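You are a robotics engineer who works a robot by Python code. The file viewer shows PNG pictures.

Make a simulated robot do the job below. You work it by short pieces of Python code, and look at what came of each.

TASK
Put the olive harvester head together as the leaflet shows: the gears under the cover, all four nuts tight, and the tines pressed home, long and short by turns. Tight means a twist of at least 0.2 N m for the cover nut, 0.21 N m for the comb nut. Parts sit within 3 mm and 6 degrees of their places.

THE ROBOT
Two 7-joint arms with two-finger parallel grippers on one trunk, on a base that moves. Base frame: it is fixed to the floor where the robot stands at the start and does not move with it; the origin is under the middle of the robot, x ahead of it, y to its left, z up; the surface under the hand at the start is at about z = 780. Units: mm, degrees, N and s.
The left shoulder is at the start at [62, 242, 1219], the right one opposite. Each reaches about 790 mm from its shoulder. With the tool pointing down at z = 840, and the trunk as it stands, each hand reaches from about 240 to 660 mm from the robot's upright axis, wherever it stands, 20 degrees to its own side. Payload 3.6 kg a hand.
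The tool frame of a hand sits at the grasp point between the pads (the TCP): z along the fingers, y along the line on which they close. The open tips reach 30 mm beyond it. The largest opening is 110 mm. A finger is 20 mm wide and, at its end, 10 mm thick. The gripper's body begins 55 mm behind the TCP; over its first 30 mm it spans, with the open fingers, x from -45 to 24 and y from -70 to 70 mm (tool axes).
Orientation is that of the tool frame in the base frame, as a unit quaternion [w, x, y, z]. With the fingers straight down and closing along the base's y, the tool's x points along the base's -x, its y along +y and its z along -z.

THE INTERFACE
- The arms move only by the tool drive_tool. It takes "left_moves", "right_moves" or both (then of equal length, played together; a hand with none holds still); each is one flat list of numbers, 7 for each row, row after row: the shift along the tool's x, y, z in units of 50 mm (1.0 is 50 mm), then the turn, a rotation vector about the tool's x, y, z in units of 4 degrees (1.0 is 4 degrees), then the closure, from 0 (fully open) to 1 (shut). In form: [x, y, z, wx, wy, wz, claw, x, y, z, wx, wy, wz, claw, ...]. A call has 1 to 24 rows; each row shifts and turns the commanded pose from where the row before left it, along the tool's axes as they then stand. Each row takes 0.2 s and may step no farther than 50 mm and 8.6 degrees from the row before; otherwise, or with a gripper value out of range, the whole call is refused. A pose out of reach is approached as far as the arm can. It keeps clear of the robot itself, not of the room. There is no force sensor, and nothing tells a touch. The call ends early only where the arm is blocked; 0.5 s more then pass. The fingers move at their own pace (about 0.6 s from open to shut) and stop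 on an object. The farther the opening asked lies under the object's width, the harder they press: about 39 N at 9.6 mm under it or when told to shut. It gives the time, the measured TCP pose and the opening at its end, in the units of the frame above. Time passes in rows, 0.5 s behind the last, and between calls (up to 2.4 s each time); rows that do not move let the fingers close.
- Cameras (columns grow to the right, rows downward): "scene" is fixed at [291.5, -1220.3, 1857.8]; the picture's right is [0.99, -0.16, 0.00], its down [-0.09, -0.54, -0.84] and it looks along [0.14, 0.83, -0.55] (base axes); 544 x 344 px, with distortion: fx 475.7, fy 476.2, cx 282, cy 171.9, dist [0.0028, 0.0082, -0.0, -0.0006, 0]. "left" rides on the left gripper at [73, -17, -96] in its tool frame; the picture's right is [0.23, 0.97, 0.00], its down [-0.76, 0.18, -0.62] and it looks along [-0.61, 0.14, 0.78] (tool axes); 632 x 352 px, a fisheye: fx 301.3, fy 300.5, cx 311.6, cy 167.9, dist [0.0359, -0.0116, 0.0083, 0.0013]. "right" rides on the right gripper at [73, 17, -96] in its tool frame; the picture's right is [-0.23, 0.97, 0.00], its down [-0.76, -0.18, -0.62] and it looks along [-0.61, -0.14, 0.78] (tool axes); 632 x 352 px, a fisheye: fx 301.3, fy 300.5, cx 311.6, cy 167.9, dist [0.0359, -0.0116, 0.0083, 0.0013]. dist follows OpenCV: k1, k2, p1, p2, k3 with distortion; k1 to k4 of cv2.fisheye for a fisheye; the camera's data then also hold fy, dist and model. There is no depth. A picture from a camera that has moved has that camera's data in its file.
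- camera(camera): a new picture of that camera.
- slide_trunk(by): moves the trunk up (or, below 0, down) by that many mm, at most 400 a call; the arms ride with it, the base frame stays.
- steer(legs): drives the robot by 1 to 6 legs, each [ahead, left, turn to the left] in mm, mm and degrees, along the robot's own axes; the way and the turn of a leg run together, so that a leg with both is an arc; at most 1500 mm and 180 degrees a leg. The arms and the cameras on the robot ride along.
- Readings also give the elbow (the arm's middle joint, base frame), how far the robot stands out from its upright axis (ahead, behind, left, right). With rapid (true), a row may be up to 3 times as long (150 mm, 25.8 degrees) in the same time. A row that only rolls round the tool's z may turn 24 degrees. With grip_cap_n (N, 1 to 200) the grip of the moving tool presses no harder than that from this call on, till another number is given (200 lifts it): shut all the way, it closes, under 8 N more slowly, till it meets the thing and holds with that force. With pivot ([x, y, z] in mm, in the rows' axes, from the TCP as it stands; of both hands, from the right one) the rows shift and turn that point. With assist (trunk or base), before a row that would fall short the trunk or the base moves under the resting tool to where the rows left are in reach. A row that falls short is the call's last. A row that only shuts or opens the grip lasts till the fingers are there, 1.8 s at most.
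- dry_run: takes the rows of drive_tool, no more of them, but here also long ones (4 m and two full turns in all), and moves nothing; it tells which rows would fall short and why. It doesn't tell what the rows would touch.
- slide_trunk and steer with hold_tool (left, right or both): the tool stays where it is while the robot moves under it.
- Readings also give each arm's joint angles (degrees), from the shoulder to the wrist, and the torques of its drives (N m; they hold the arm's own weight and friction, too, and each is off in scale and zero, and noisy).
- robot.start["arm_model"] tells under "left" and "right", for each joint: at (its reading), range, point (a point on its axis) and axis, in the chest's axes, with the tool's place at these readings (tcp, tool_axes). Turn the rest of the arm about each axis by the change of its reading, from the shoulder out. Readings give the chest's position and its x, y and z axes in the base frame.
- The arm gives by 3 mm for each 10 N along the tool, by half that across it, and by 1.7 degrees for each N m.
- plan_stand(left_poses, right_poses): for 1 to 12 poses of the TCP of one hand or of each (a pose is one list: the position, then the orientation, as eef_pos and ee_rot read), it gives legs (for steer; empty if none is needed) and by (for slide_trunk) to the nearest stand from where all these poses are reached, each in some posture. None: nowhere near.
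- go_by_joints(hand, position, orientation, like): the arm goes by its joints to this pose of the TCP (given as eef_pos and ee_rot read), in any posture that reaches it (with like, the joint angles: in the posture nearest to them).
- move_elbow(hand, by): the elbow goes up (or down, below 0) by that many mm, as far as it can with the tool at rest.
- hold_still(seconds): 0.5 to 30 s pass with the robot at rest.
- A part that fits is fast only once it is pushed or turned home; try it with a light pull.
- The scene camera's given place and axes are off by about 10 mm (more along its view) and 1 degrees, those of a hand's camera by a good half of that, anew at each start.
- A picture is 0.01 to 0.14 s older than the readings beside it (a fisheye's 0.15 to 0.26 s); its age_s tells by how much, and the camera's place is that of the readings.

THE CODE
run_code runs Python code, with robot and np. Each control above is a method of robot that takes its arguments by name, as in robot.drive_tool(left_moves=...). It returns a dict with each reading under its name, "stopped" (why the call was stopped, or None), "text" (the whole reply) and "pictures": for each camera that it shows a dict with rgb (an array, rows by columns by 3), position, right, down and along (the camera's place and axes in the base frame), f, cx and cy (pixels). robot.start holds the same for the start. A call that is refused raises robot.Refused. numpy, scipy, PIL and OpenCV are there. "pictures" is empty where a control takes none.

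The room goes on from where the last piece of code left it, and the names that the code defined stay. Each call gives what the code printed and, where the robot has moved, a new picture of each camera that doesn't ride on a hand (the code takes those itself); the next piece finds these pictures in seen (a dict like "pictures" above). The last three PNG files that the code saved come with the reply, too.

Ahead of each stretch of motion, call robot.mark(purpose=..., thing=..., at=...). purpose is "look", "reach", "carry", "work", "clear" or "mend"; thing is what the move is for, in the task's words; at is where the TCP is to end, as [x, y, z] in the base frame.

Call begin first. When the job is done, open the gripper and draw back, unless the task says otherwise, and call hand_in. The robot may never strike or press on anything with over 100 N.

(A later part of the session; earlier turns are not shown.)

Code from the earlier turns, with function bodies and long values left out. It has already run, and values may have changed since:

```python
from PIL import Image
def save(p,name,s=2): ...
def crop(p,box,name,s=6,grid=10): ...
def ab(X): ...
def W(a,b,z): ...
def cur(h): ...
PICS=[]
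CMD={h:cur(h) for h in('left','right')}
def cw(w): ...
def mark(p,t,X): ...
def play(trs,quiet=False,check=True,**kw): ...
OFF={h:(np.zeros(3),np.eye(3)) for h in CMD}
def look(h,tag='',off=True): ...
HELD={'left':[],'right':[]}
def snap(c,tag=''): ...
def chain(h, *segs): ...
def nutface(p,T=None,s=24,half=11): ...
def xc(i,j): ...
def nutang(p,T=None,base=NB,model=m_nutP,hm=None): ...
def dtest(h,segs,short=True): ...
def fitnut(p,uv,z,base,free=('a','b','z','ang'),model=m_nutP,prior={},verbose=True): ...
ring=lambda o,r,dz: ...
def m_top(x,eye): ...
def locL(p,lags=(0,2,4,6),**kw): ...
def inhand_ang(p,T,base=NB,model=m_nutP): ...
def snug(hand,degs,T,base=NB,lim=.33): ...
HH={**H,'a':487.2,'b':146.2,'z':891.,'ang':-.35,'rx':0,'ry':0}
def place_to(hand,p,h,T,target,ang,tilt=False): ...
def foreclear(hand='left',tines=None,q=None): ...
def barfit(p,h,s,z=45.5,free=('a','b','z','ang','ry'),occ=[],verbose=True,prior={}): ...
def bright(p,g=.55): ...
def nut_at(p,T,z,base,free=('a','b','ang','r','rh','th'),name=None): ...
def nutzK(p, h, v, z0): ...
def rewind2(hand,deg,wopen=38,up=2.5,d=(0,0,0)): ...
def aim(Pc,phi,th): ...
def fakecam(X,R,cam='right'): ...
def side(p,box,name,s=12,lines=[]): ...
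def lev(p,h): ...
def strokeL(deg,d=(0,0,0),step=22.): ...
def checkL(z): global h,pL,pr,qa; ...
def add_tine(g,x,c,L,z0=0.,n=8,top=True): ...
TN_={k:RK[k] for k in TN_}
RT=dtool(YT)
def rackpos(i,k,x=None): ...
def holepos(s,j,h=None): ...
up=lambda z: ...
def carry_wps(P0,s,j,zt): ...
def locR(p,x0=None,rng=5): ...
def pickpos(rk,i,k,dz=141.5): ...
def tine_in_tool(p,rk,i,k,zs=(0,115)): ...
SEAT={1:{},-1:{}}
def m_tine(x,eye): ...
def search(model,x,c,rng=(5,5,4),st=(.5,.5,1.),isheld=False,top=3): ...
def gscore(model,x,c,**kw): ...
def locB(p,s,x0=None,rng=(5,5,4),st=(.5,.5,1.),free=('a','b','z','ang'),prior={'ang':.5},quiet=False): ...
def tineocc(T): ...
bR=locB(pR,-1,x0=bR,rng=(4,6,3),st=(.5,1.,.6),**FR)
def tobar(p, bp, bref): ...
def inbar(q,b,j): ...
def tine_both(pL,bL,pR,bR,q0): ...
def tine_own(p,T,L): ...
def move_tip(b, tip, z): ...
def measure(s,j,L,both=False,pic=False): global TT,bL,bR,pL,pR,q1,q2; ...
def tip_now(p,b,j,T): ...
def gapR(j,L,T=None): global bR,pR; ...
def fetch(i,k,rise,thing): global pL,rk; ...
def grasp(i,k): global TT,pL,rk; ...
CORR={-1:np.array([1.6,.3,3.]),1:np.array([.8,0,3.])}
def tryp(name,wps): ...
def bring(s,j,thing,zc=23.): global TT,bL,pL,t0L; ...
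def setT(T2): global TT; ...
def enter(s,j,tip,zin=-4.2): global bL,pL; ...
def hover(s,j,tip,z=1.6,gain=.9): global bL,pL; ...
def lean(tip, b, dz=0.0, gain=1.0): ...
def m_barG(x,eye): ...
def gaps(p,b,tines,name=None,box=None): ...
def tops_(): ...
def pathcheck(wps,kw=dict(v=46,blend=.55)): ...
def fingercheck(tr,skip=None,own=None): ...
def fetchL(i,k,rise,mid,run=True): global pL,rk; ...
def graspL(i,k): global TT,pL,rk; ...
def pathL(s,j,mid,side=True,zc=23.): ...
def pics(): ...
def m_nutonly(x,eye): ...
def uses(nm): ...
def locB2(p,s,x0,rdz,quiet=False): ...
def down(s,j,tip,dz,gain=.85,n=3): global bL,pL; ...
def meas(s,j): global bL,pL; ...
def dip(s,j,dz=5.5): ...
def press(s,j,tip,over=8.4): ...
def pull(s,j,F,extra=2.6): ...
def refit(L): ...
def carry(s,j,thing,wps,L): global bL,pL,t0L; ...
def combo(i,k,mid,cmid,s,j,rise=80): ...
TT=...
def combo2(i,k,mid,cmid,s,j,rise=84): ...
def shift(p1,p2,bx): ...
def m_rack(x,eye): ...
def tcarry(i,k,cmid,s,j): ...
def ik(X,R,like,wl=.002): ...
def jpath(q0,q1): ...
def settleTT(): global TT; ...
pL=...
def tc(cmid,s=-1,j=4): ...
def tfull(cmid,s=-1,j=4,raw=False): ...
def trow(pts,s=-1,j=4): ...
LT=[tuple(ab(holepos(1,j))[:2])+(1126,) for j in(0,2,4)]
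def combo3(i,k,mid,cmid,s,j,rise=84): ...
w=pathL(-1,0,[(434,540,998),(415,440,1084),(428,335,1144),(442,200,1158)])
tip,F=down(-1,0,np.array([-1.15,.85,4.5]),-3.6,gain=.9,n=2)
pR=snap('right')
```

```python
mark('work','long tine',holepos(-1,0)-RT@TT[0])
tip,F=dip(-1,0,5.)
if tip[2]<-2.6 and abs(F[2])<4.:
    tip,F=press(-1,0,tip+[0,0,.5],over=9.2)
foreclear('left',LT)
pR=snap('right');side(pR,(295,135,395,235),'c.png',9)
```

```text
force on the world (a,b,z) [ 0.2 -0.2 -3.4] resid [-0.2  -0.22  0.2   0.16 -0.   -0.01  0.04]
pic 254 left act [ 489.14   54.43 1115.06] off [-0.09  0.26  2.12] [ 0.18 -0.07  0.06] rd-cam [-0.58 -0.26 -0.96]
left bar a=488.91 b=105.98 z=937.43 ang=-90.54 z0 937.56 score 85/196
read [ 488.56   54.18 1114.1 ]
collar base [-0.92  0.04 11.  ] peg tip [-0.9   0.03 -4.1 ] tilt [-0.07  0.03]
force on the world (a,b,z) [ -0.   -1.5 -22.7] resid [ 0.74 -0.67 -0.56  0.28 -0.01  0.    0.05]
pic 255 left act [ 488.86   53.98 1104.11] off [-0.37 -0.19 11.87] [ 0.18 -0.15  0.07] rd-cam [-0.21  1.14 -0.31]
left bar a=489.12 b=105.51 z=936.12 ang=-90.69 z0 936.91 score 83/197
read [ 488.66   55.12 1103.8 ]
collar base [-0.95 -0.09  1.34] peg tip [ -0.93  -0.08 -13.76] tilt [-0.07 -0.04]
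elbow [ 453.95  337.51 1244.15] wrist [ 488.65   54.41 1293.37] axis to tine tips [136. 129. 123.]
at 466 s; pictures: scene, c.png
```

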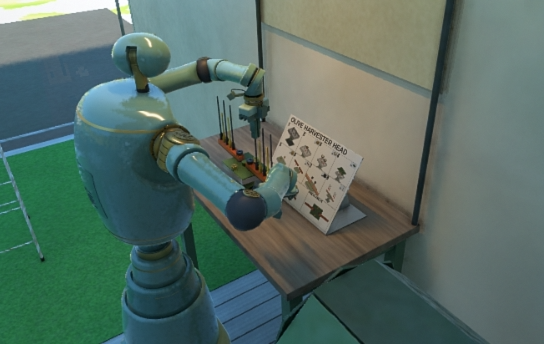

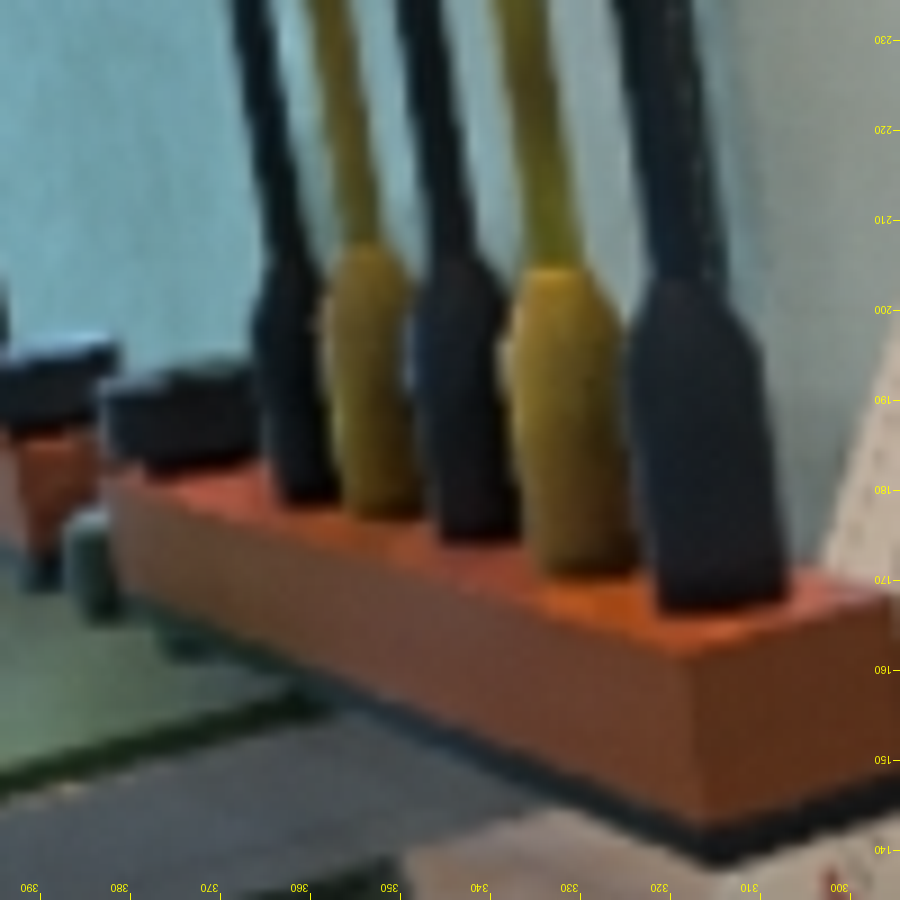

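```python
pid0=pL['id']
tip,F=pull(-1,0,F,extra=4.6)
print([shift(PICS[pid0],pL,b_) for b_ in((308,36,330,60),(292,58,312,82),(278,78,298,100))])
pR=snap('right')
TL={0:TN_['Ll'],1:TN_['Ls'],2:TN_['Ll'],3:TN_['Ls'],4:TN_['Ll']}
x=gaps(pR,bR,TL,name='a.png',box=(295,135,395,235))
```

```text
force on the world (a,b,z) [ 0.2 -1.4 10. ] resid [-0.41 -1.36  0.42  0.12 -0.   -0.03 -0.03]
pic 257 left act [ 489.57   53.56 1106.56] off [ 0.33 -0.61 -0.48] [0.39 0.18 0.01] rd-cam [ 0.    1.14 -2.56]
left bar a=488.73 b=105.89 z=938.95 ang=-90.62 z0 939.16 score 82/194
read [ 489.57   54.71 1104.  ]
collar base [-0.75 -0.01  1.  ] peg tip [ -0.78  -0.08 -14.1 ] tilt [0.13 0.28]
[(array([0., 0.]), 0.99), (array([ 0.  , -0.17]), 0.98), (array([0., 0.]), 0.99)]
a=491.55(0.34) b=114.27(0.90) z=936.73(0.24) ang=-90.40(0.13) rx=-0.15(0.15) ry=0.24(0.10) g0=1.93(0.83) g1=1.40(0.33) g2=1.53(0.23) g3=0.53(0.18) g4=0.64(0.16) n 162 mad 0.14
at 467 s; pictures: scene, a.png
```

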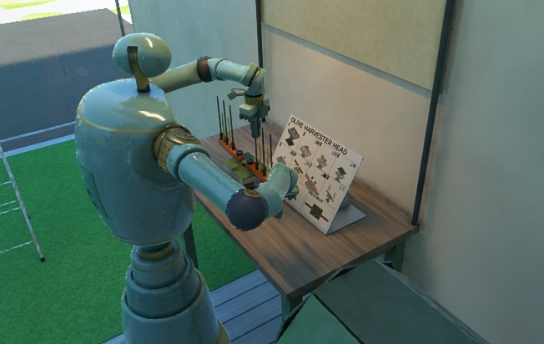

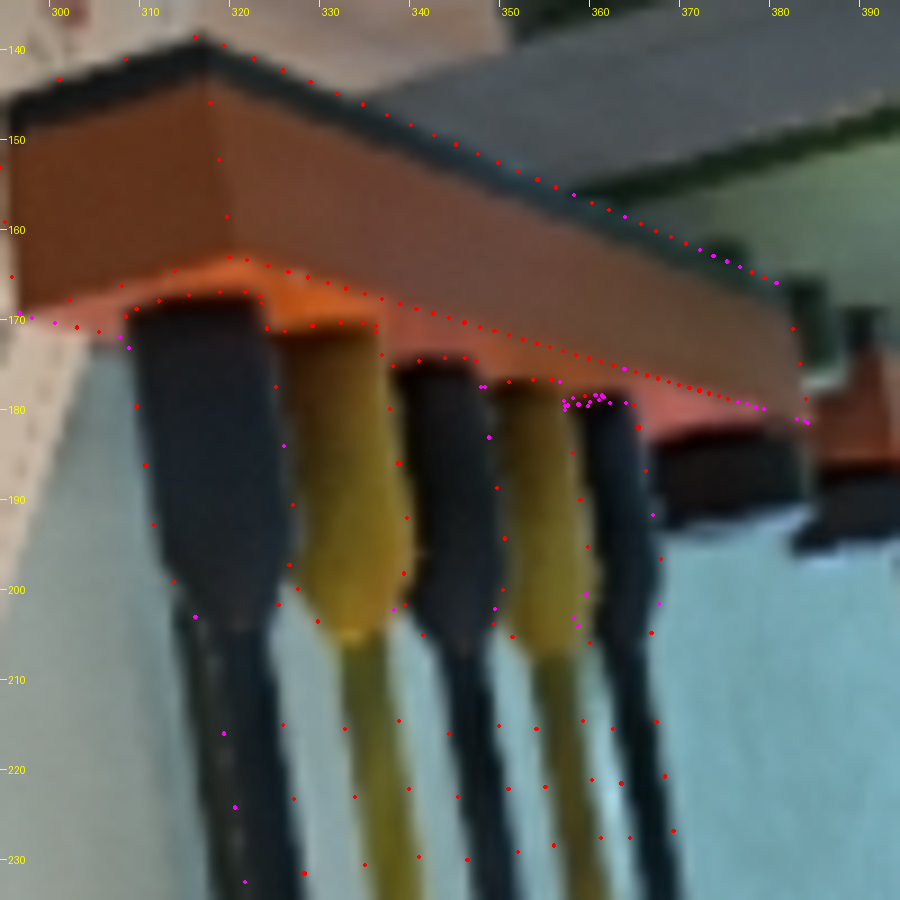

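```python
SEAT[-1][0]=TN_['Ll']
X,R=CMD['left'];OFF['left']=(np.zeros(3),np.eye(3));Pe=W(385,290,1195)
wl=[(X+up(88),RT,cw(22)),(W(440,130,1200),RT,cw(50)),(Pe,RT,0.)]
sl=[('g',cw(22)),('m',wl,dict(v=46,blend=.6)),('s',1)];tl=chain('left',*sl)
XR,RR=CMD['right'];Pr=XR-70*RR[:,2]+W(-35,0,0)
sr=[('s',2),('m',[(Pr,RR,0.)],dict(v=14)),('s',1)];trr=chain('right',*sr)
print(fingercheck(tl,None,ab(X)[:2]),dtest('left',sl),dtest('right',sr),ab(Pr),len(tl),len(trr))
mark('clear','long tine',Pe);play({'left':tl,'right':trr});HELD['left']=[]
pL=look('left');pR=snap('right');save(pL,'a.png',2);Image.fromarray(pR['rgb']).rotate(180).resize((1264,704),Image.LANCZOS).save('b.png')
pS=snap('scene');crop(pS,(170,70,330,230),'c.png',s=6,grid=0)
```

```text
(7, 34) ok ok [ 367.82 -209.56 1027.01] 11 11
left t 469.7 ab [ 383.03  292.61 1196.6 ] yaw -70.0 err [-1.97  2.61  1.6 ] [-0.25 -0.07 -0.04] w 110.0 
   q [134.9, 52.9, -93.6, 132.2, 163.6, -115.5, 48.9] tq [8.06, -4.15, 4.95, -3.82, 0.03, -0.2, -0.11] elb [ 312.7   571.37 1352.4 ] chest z 1221.4
   roll room [[220.0, -150.0]]
right t 469.7 ab [ 366.91 -208.64 1029.1 ] yaw 69.9 err [-0.9   0.92  2.09] [ 0.1  -0.36 -0.38] w 109.7 
   q [77.2, 107.8, -85.2, 139.2, 130.2, -55.4, -39.2] tq [4.04, 2.05, 5.76, 0.23, 0.28, 0.46, 0.1] elb [  71.03 -448.21 1244.5 ] chest z 1221.4
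   roll room [[250.0, -140.0]]
pic 259 left act [ 383.18  292.96 1195.99] off [-1.82  2.96  0.99] [-0.16 -0.01 -0.19] rd-cam [-0.15 -0.36  0.61]
at 470 s; pictures: scene, a.png, b.png, c.png
```

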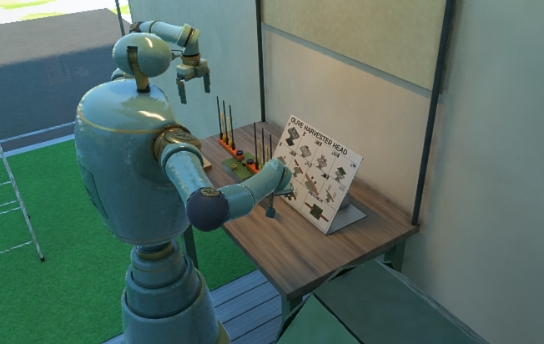

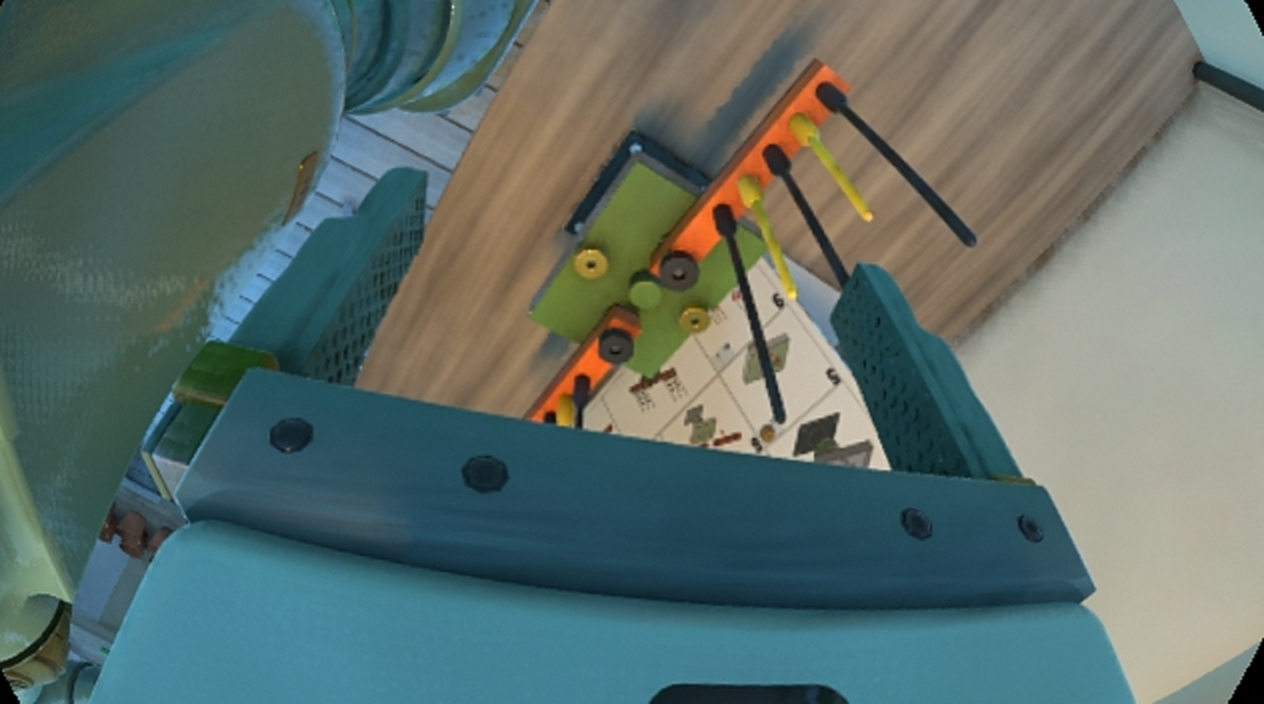

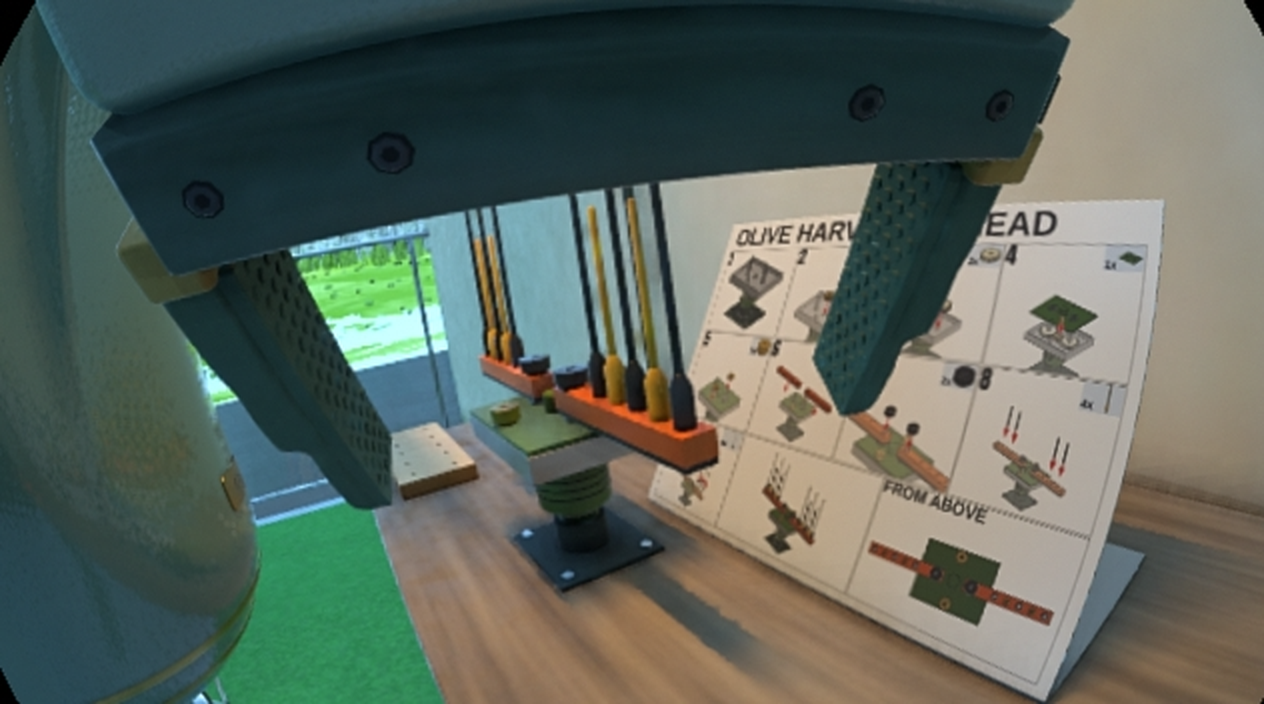

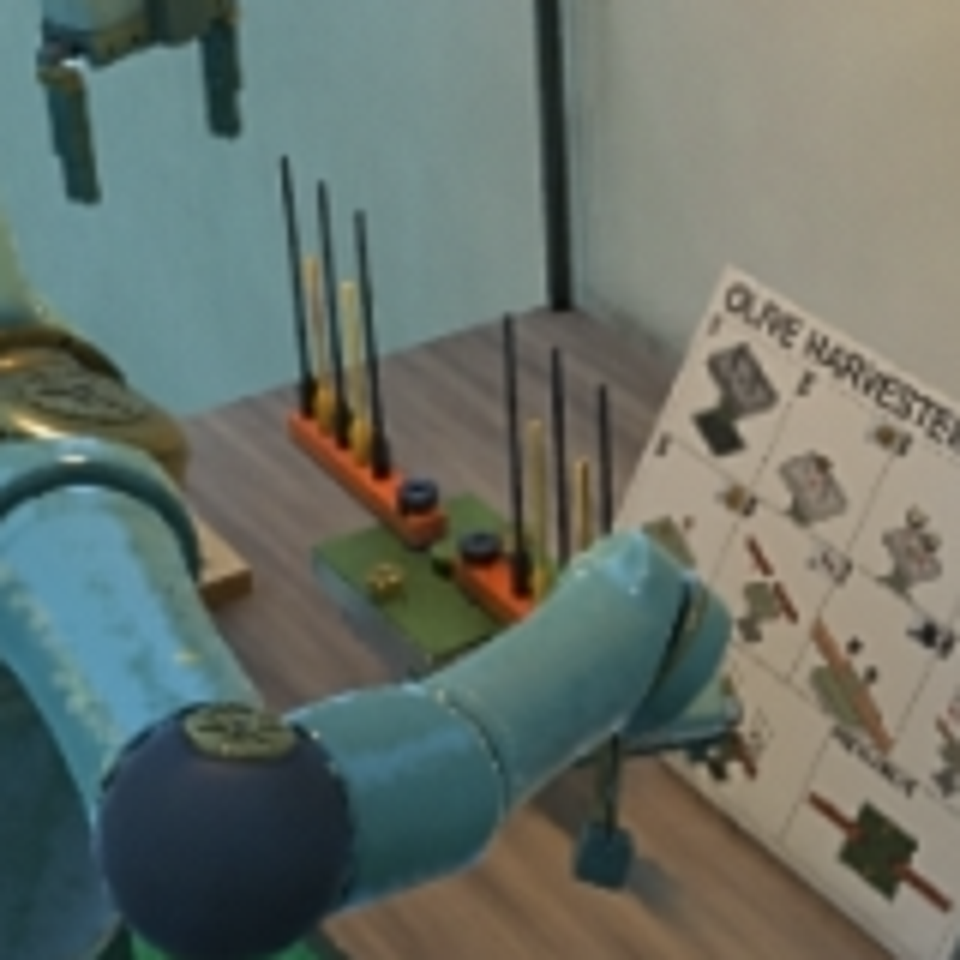

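```python
b1=locB(pL,1,rng=(6,6,5),free=('a','b','z','ang','rx','ry'),prior={'ang':1.,'rx':1.,'ry':1.})
x1=gaps(pL,b1,TL,name='a.png',box=(315,20,495,220))
b2=locB(pR,-1,x0=bR,rng=(7,7,5),free=('a','b','z','ang','rx','ry'),prior={'ang':1.,'rx':1.,'ry':1.})
x2=gaps(pR,b2,TL,name='b.png',box=(265,105,365,265));Image.open('b.png').rotate(180).save('b.png')
print('housing ang',HH['ang'])
```

```text
left bar a=488.53 b=187.46 z=935.97 ang=88.57 rx=-0.00 ry=0.17 score 180/282
a=488.46(0.28) b=187.64(0.17) z=936.02(0.68) ang=88.59(0.09) rx=-0.10(0.22) ry=0.10(0.16) g0=1.46(0.54) g1=0.43(0.54) g2=0.96(0.55) g3=1.85(1.28) g4=1.01(0.60) n 183 mad 0.10
right bar a=491.91 b=113.60 z=936.00 ang=-90.24 rx=-0.30 ry=0.22 score 107/255
a=493.69(0.53) b=116.92(1.25) z=934.35(0.43) ang=-90.02(0.16) rx=-0.19(0.15) ry=0.24(0.13) g0=3.70(0.55) g1=1.97(0.37) g2=2.34(0.30) g3=0.80(0.23) g4=0.66(0.23) n 172 mad 0.11
housing ang -0.35
at 470 s; pictures: a.png, b.png
```

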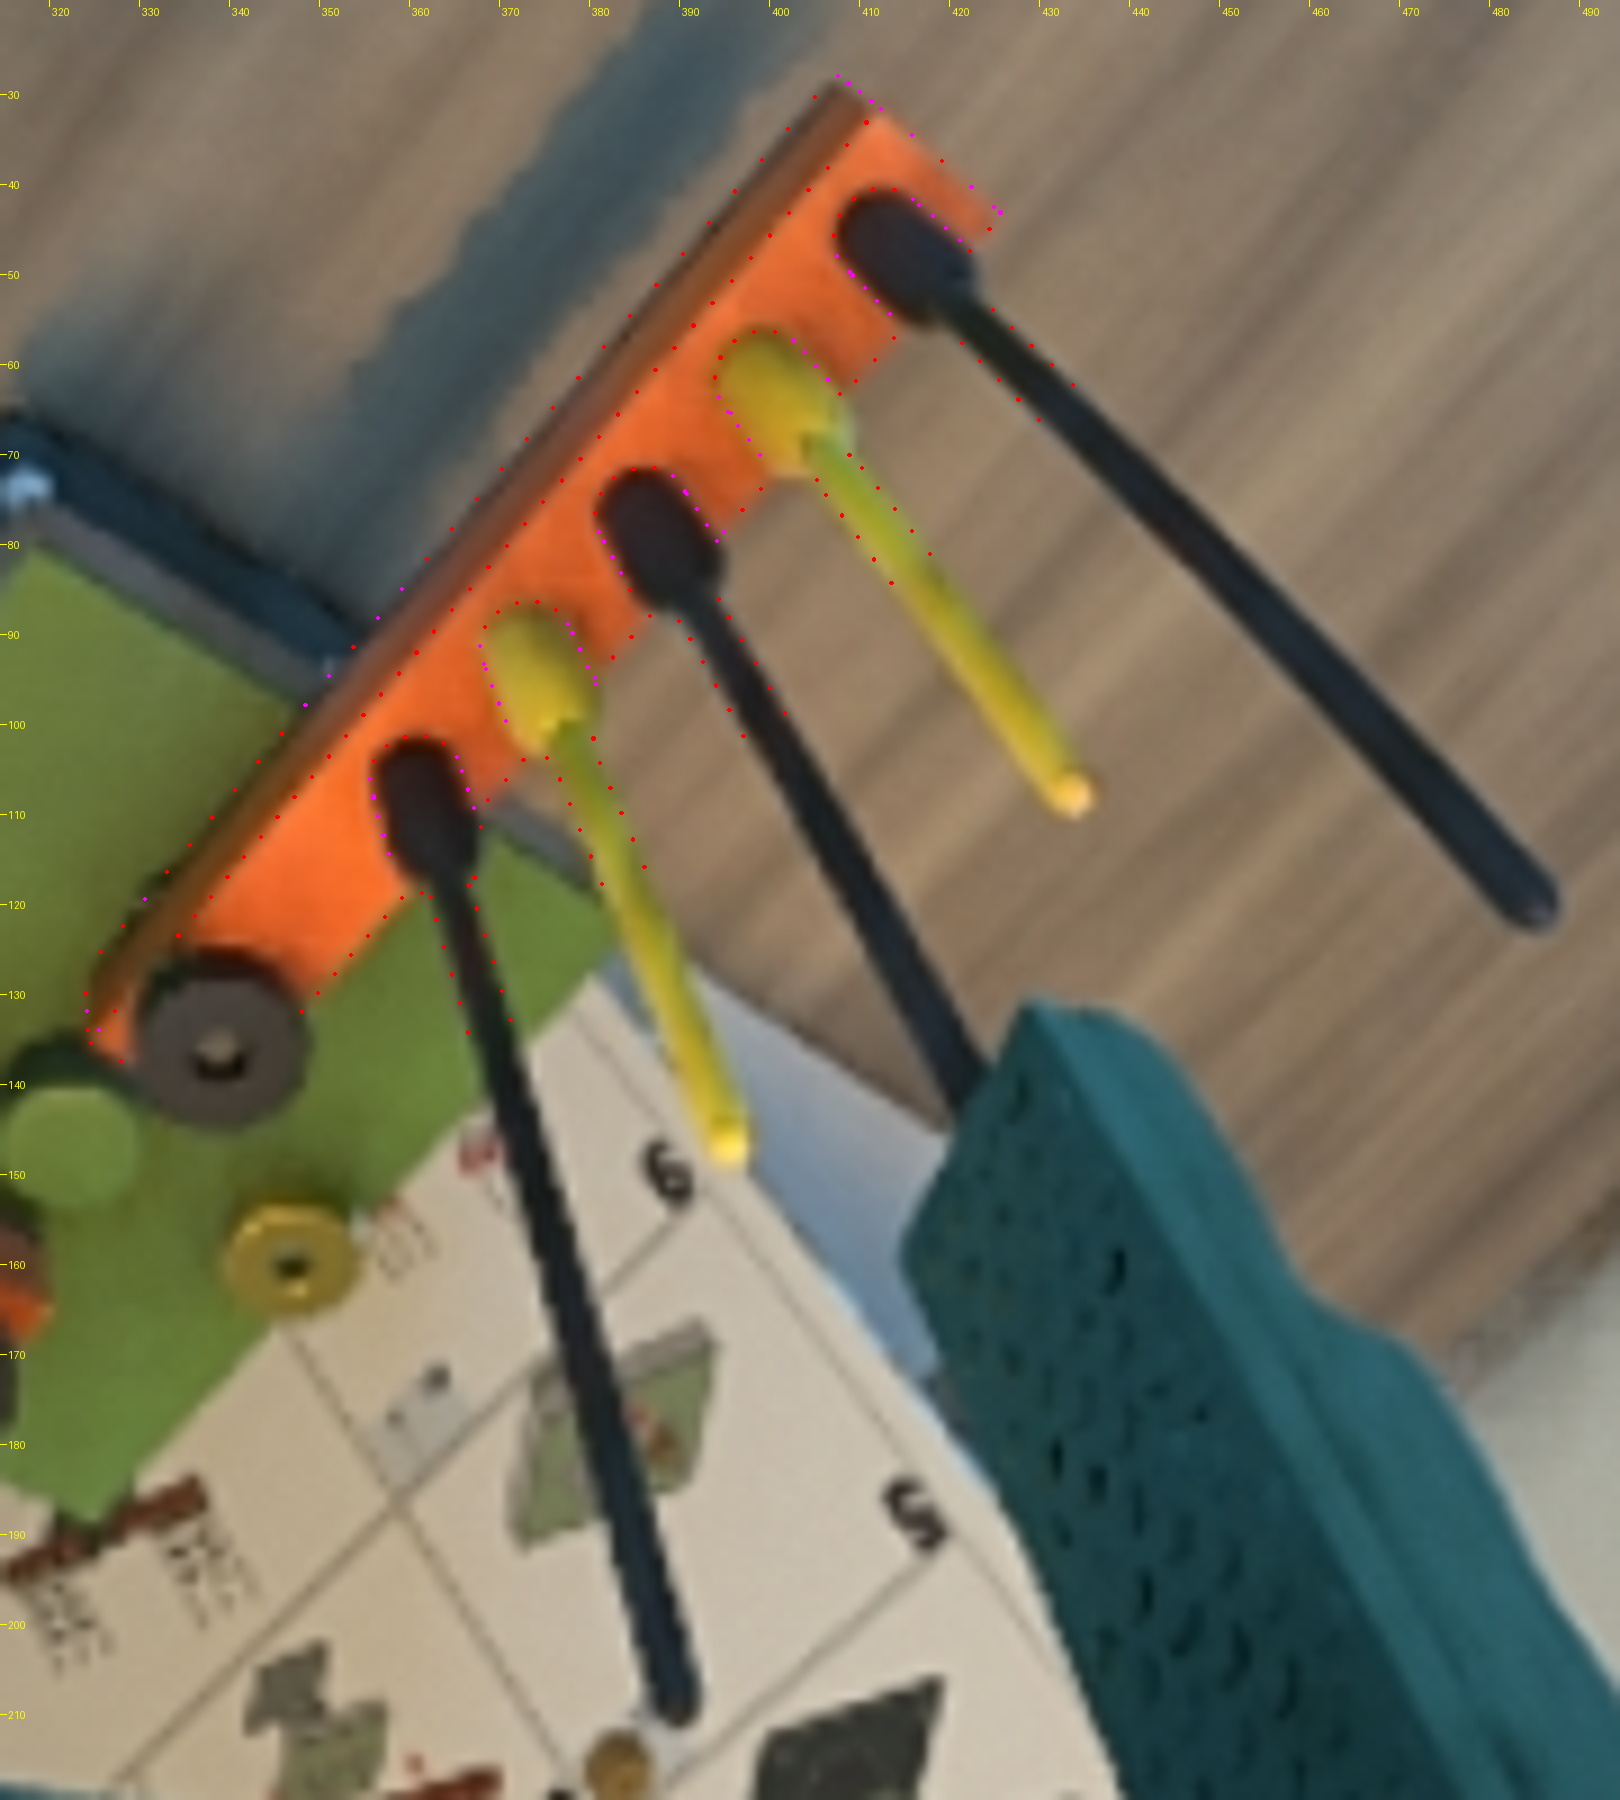

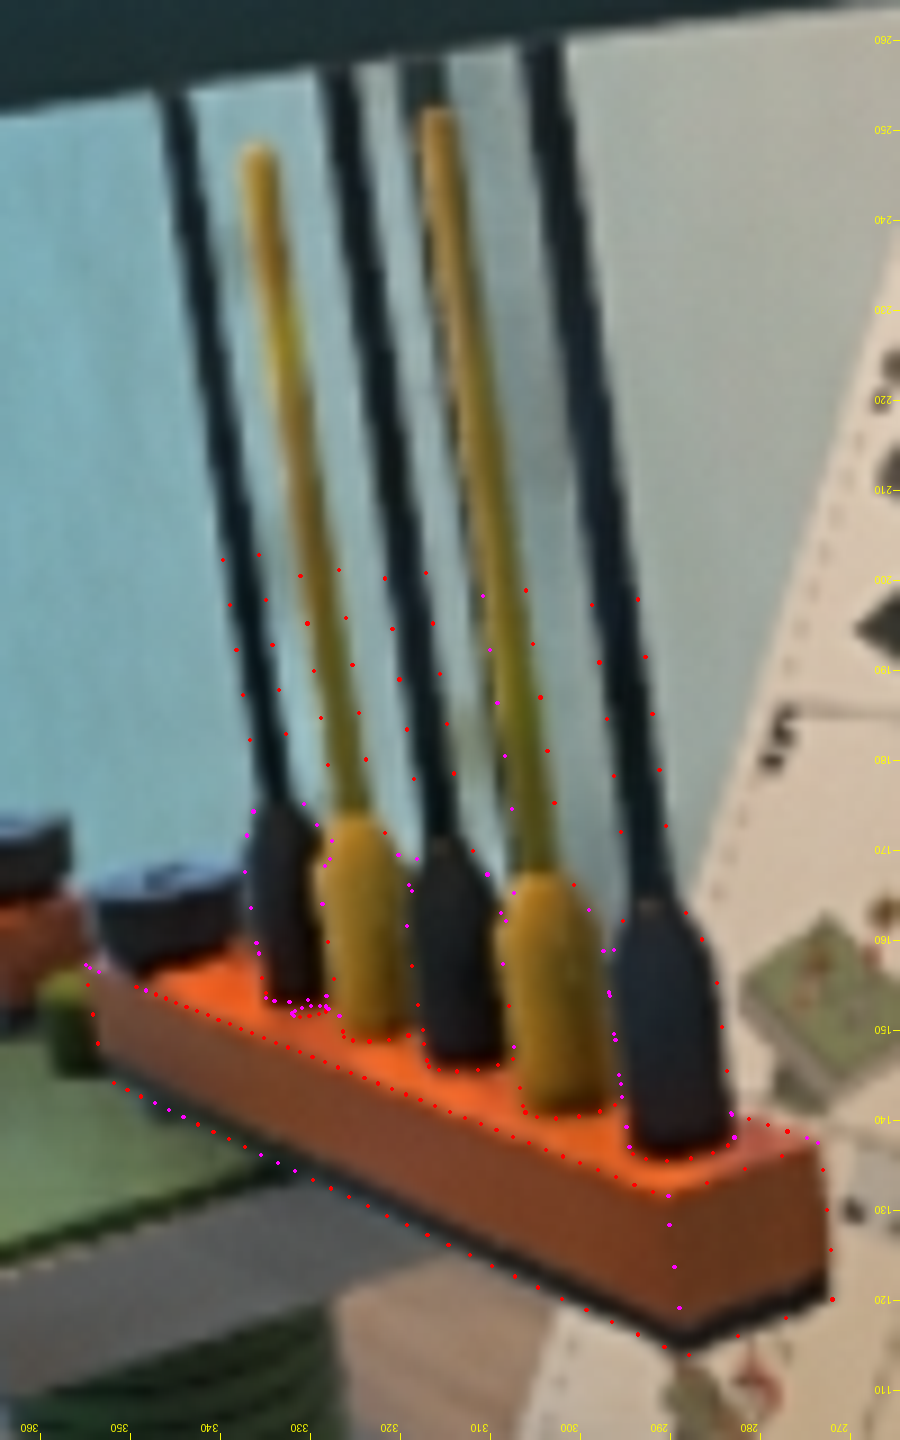

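Request:
hand_in()

```text
Handed in.
```

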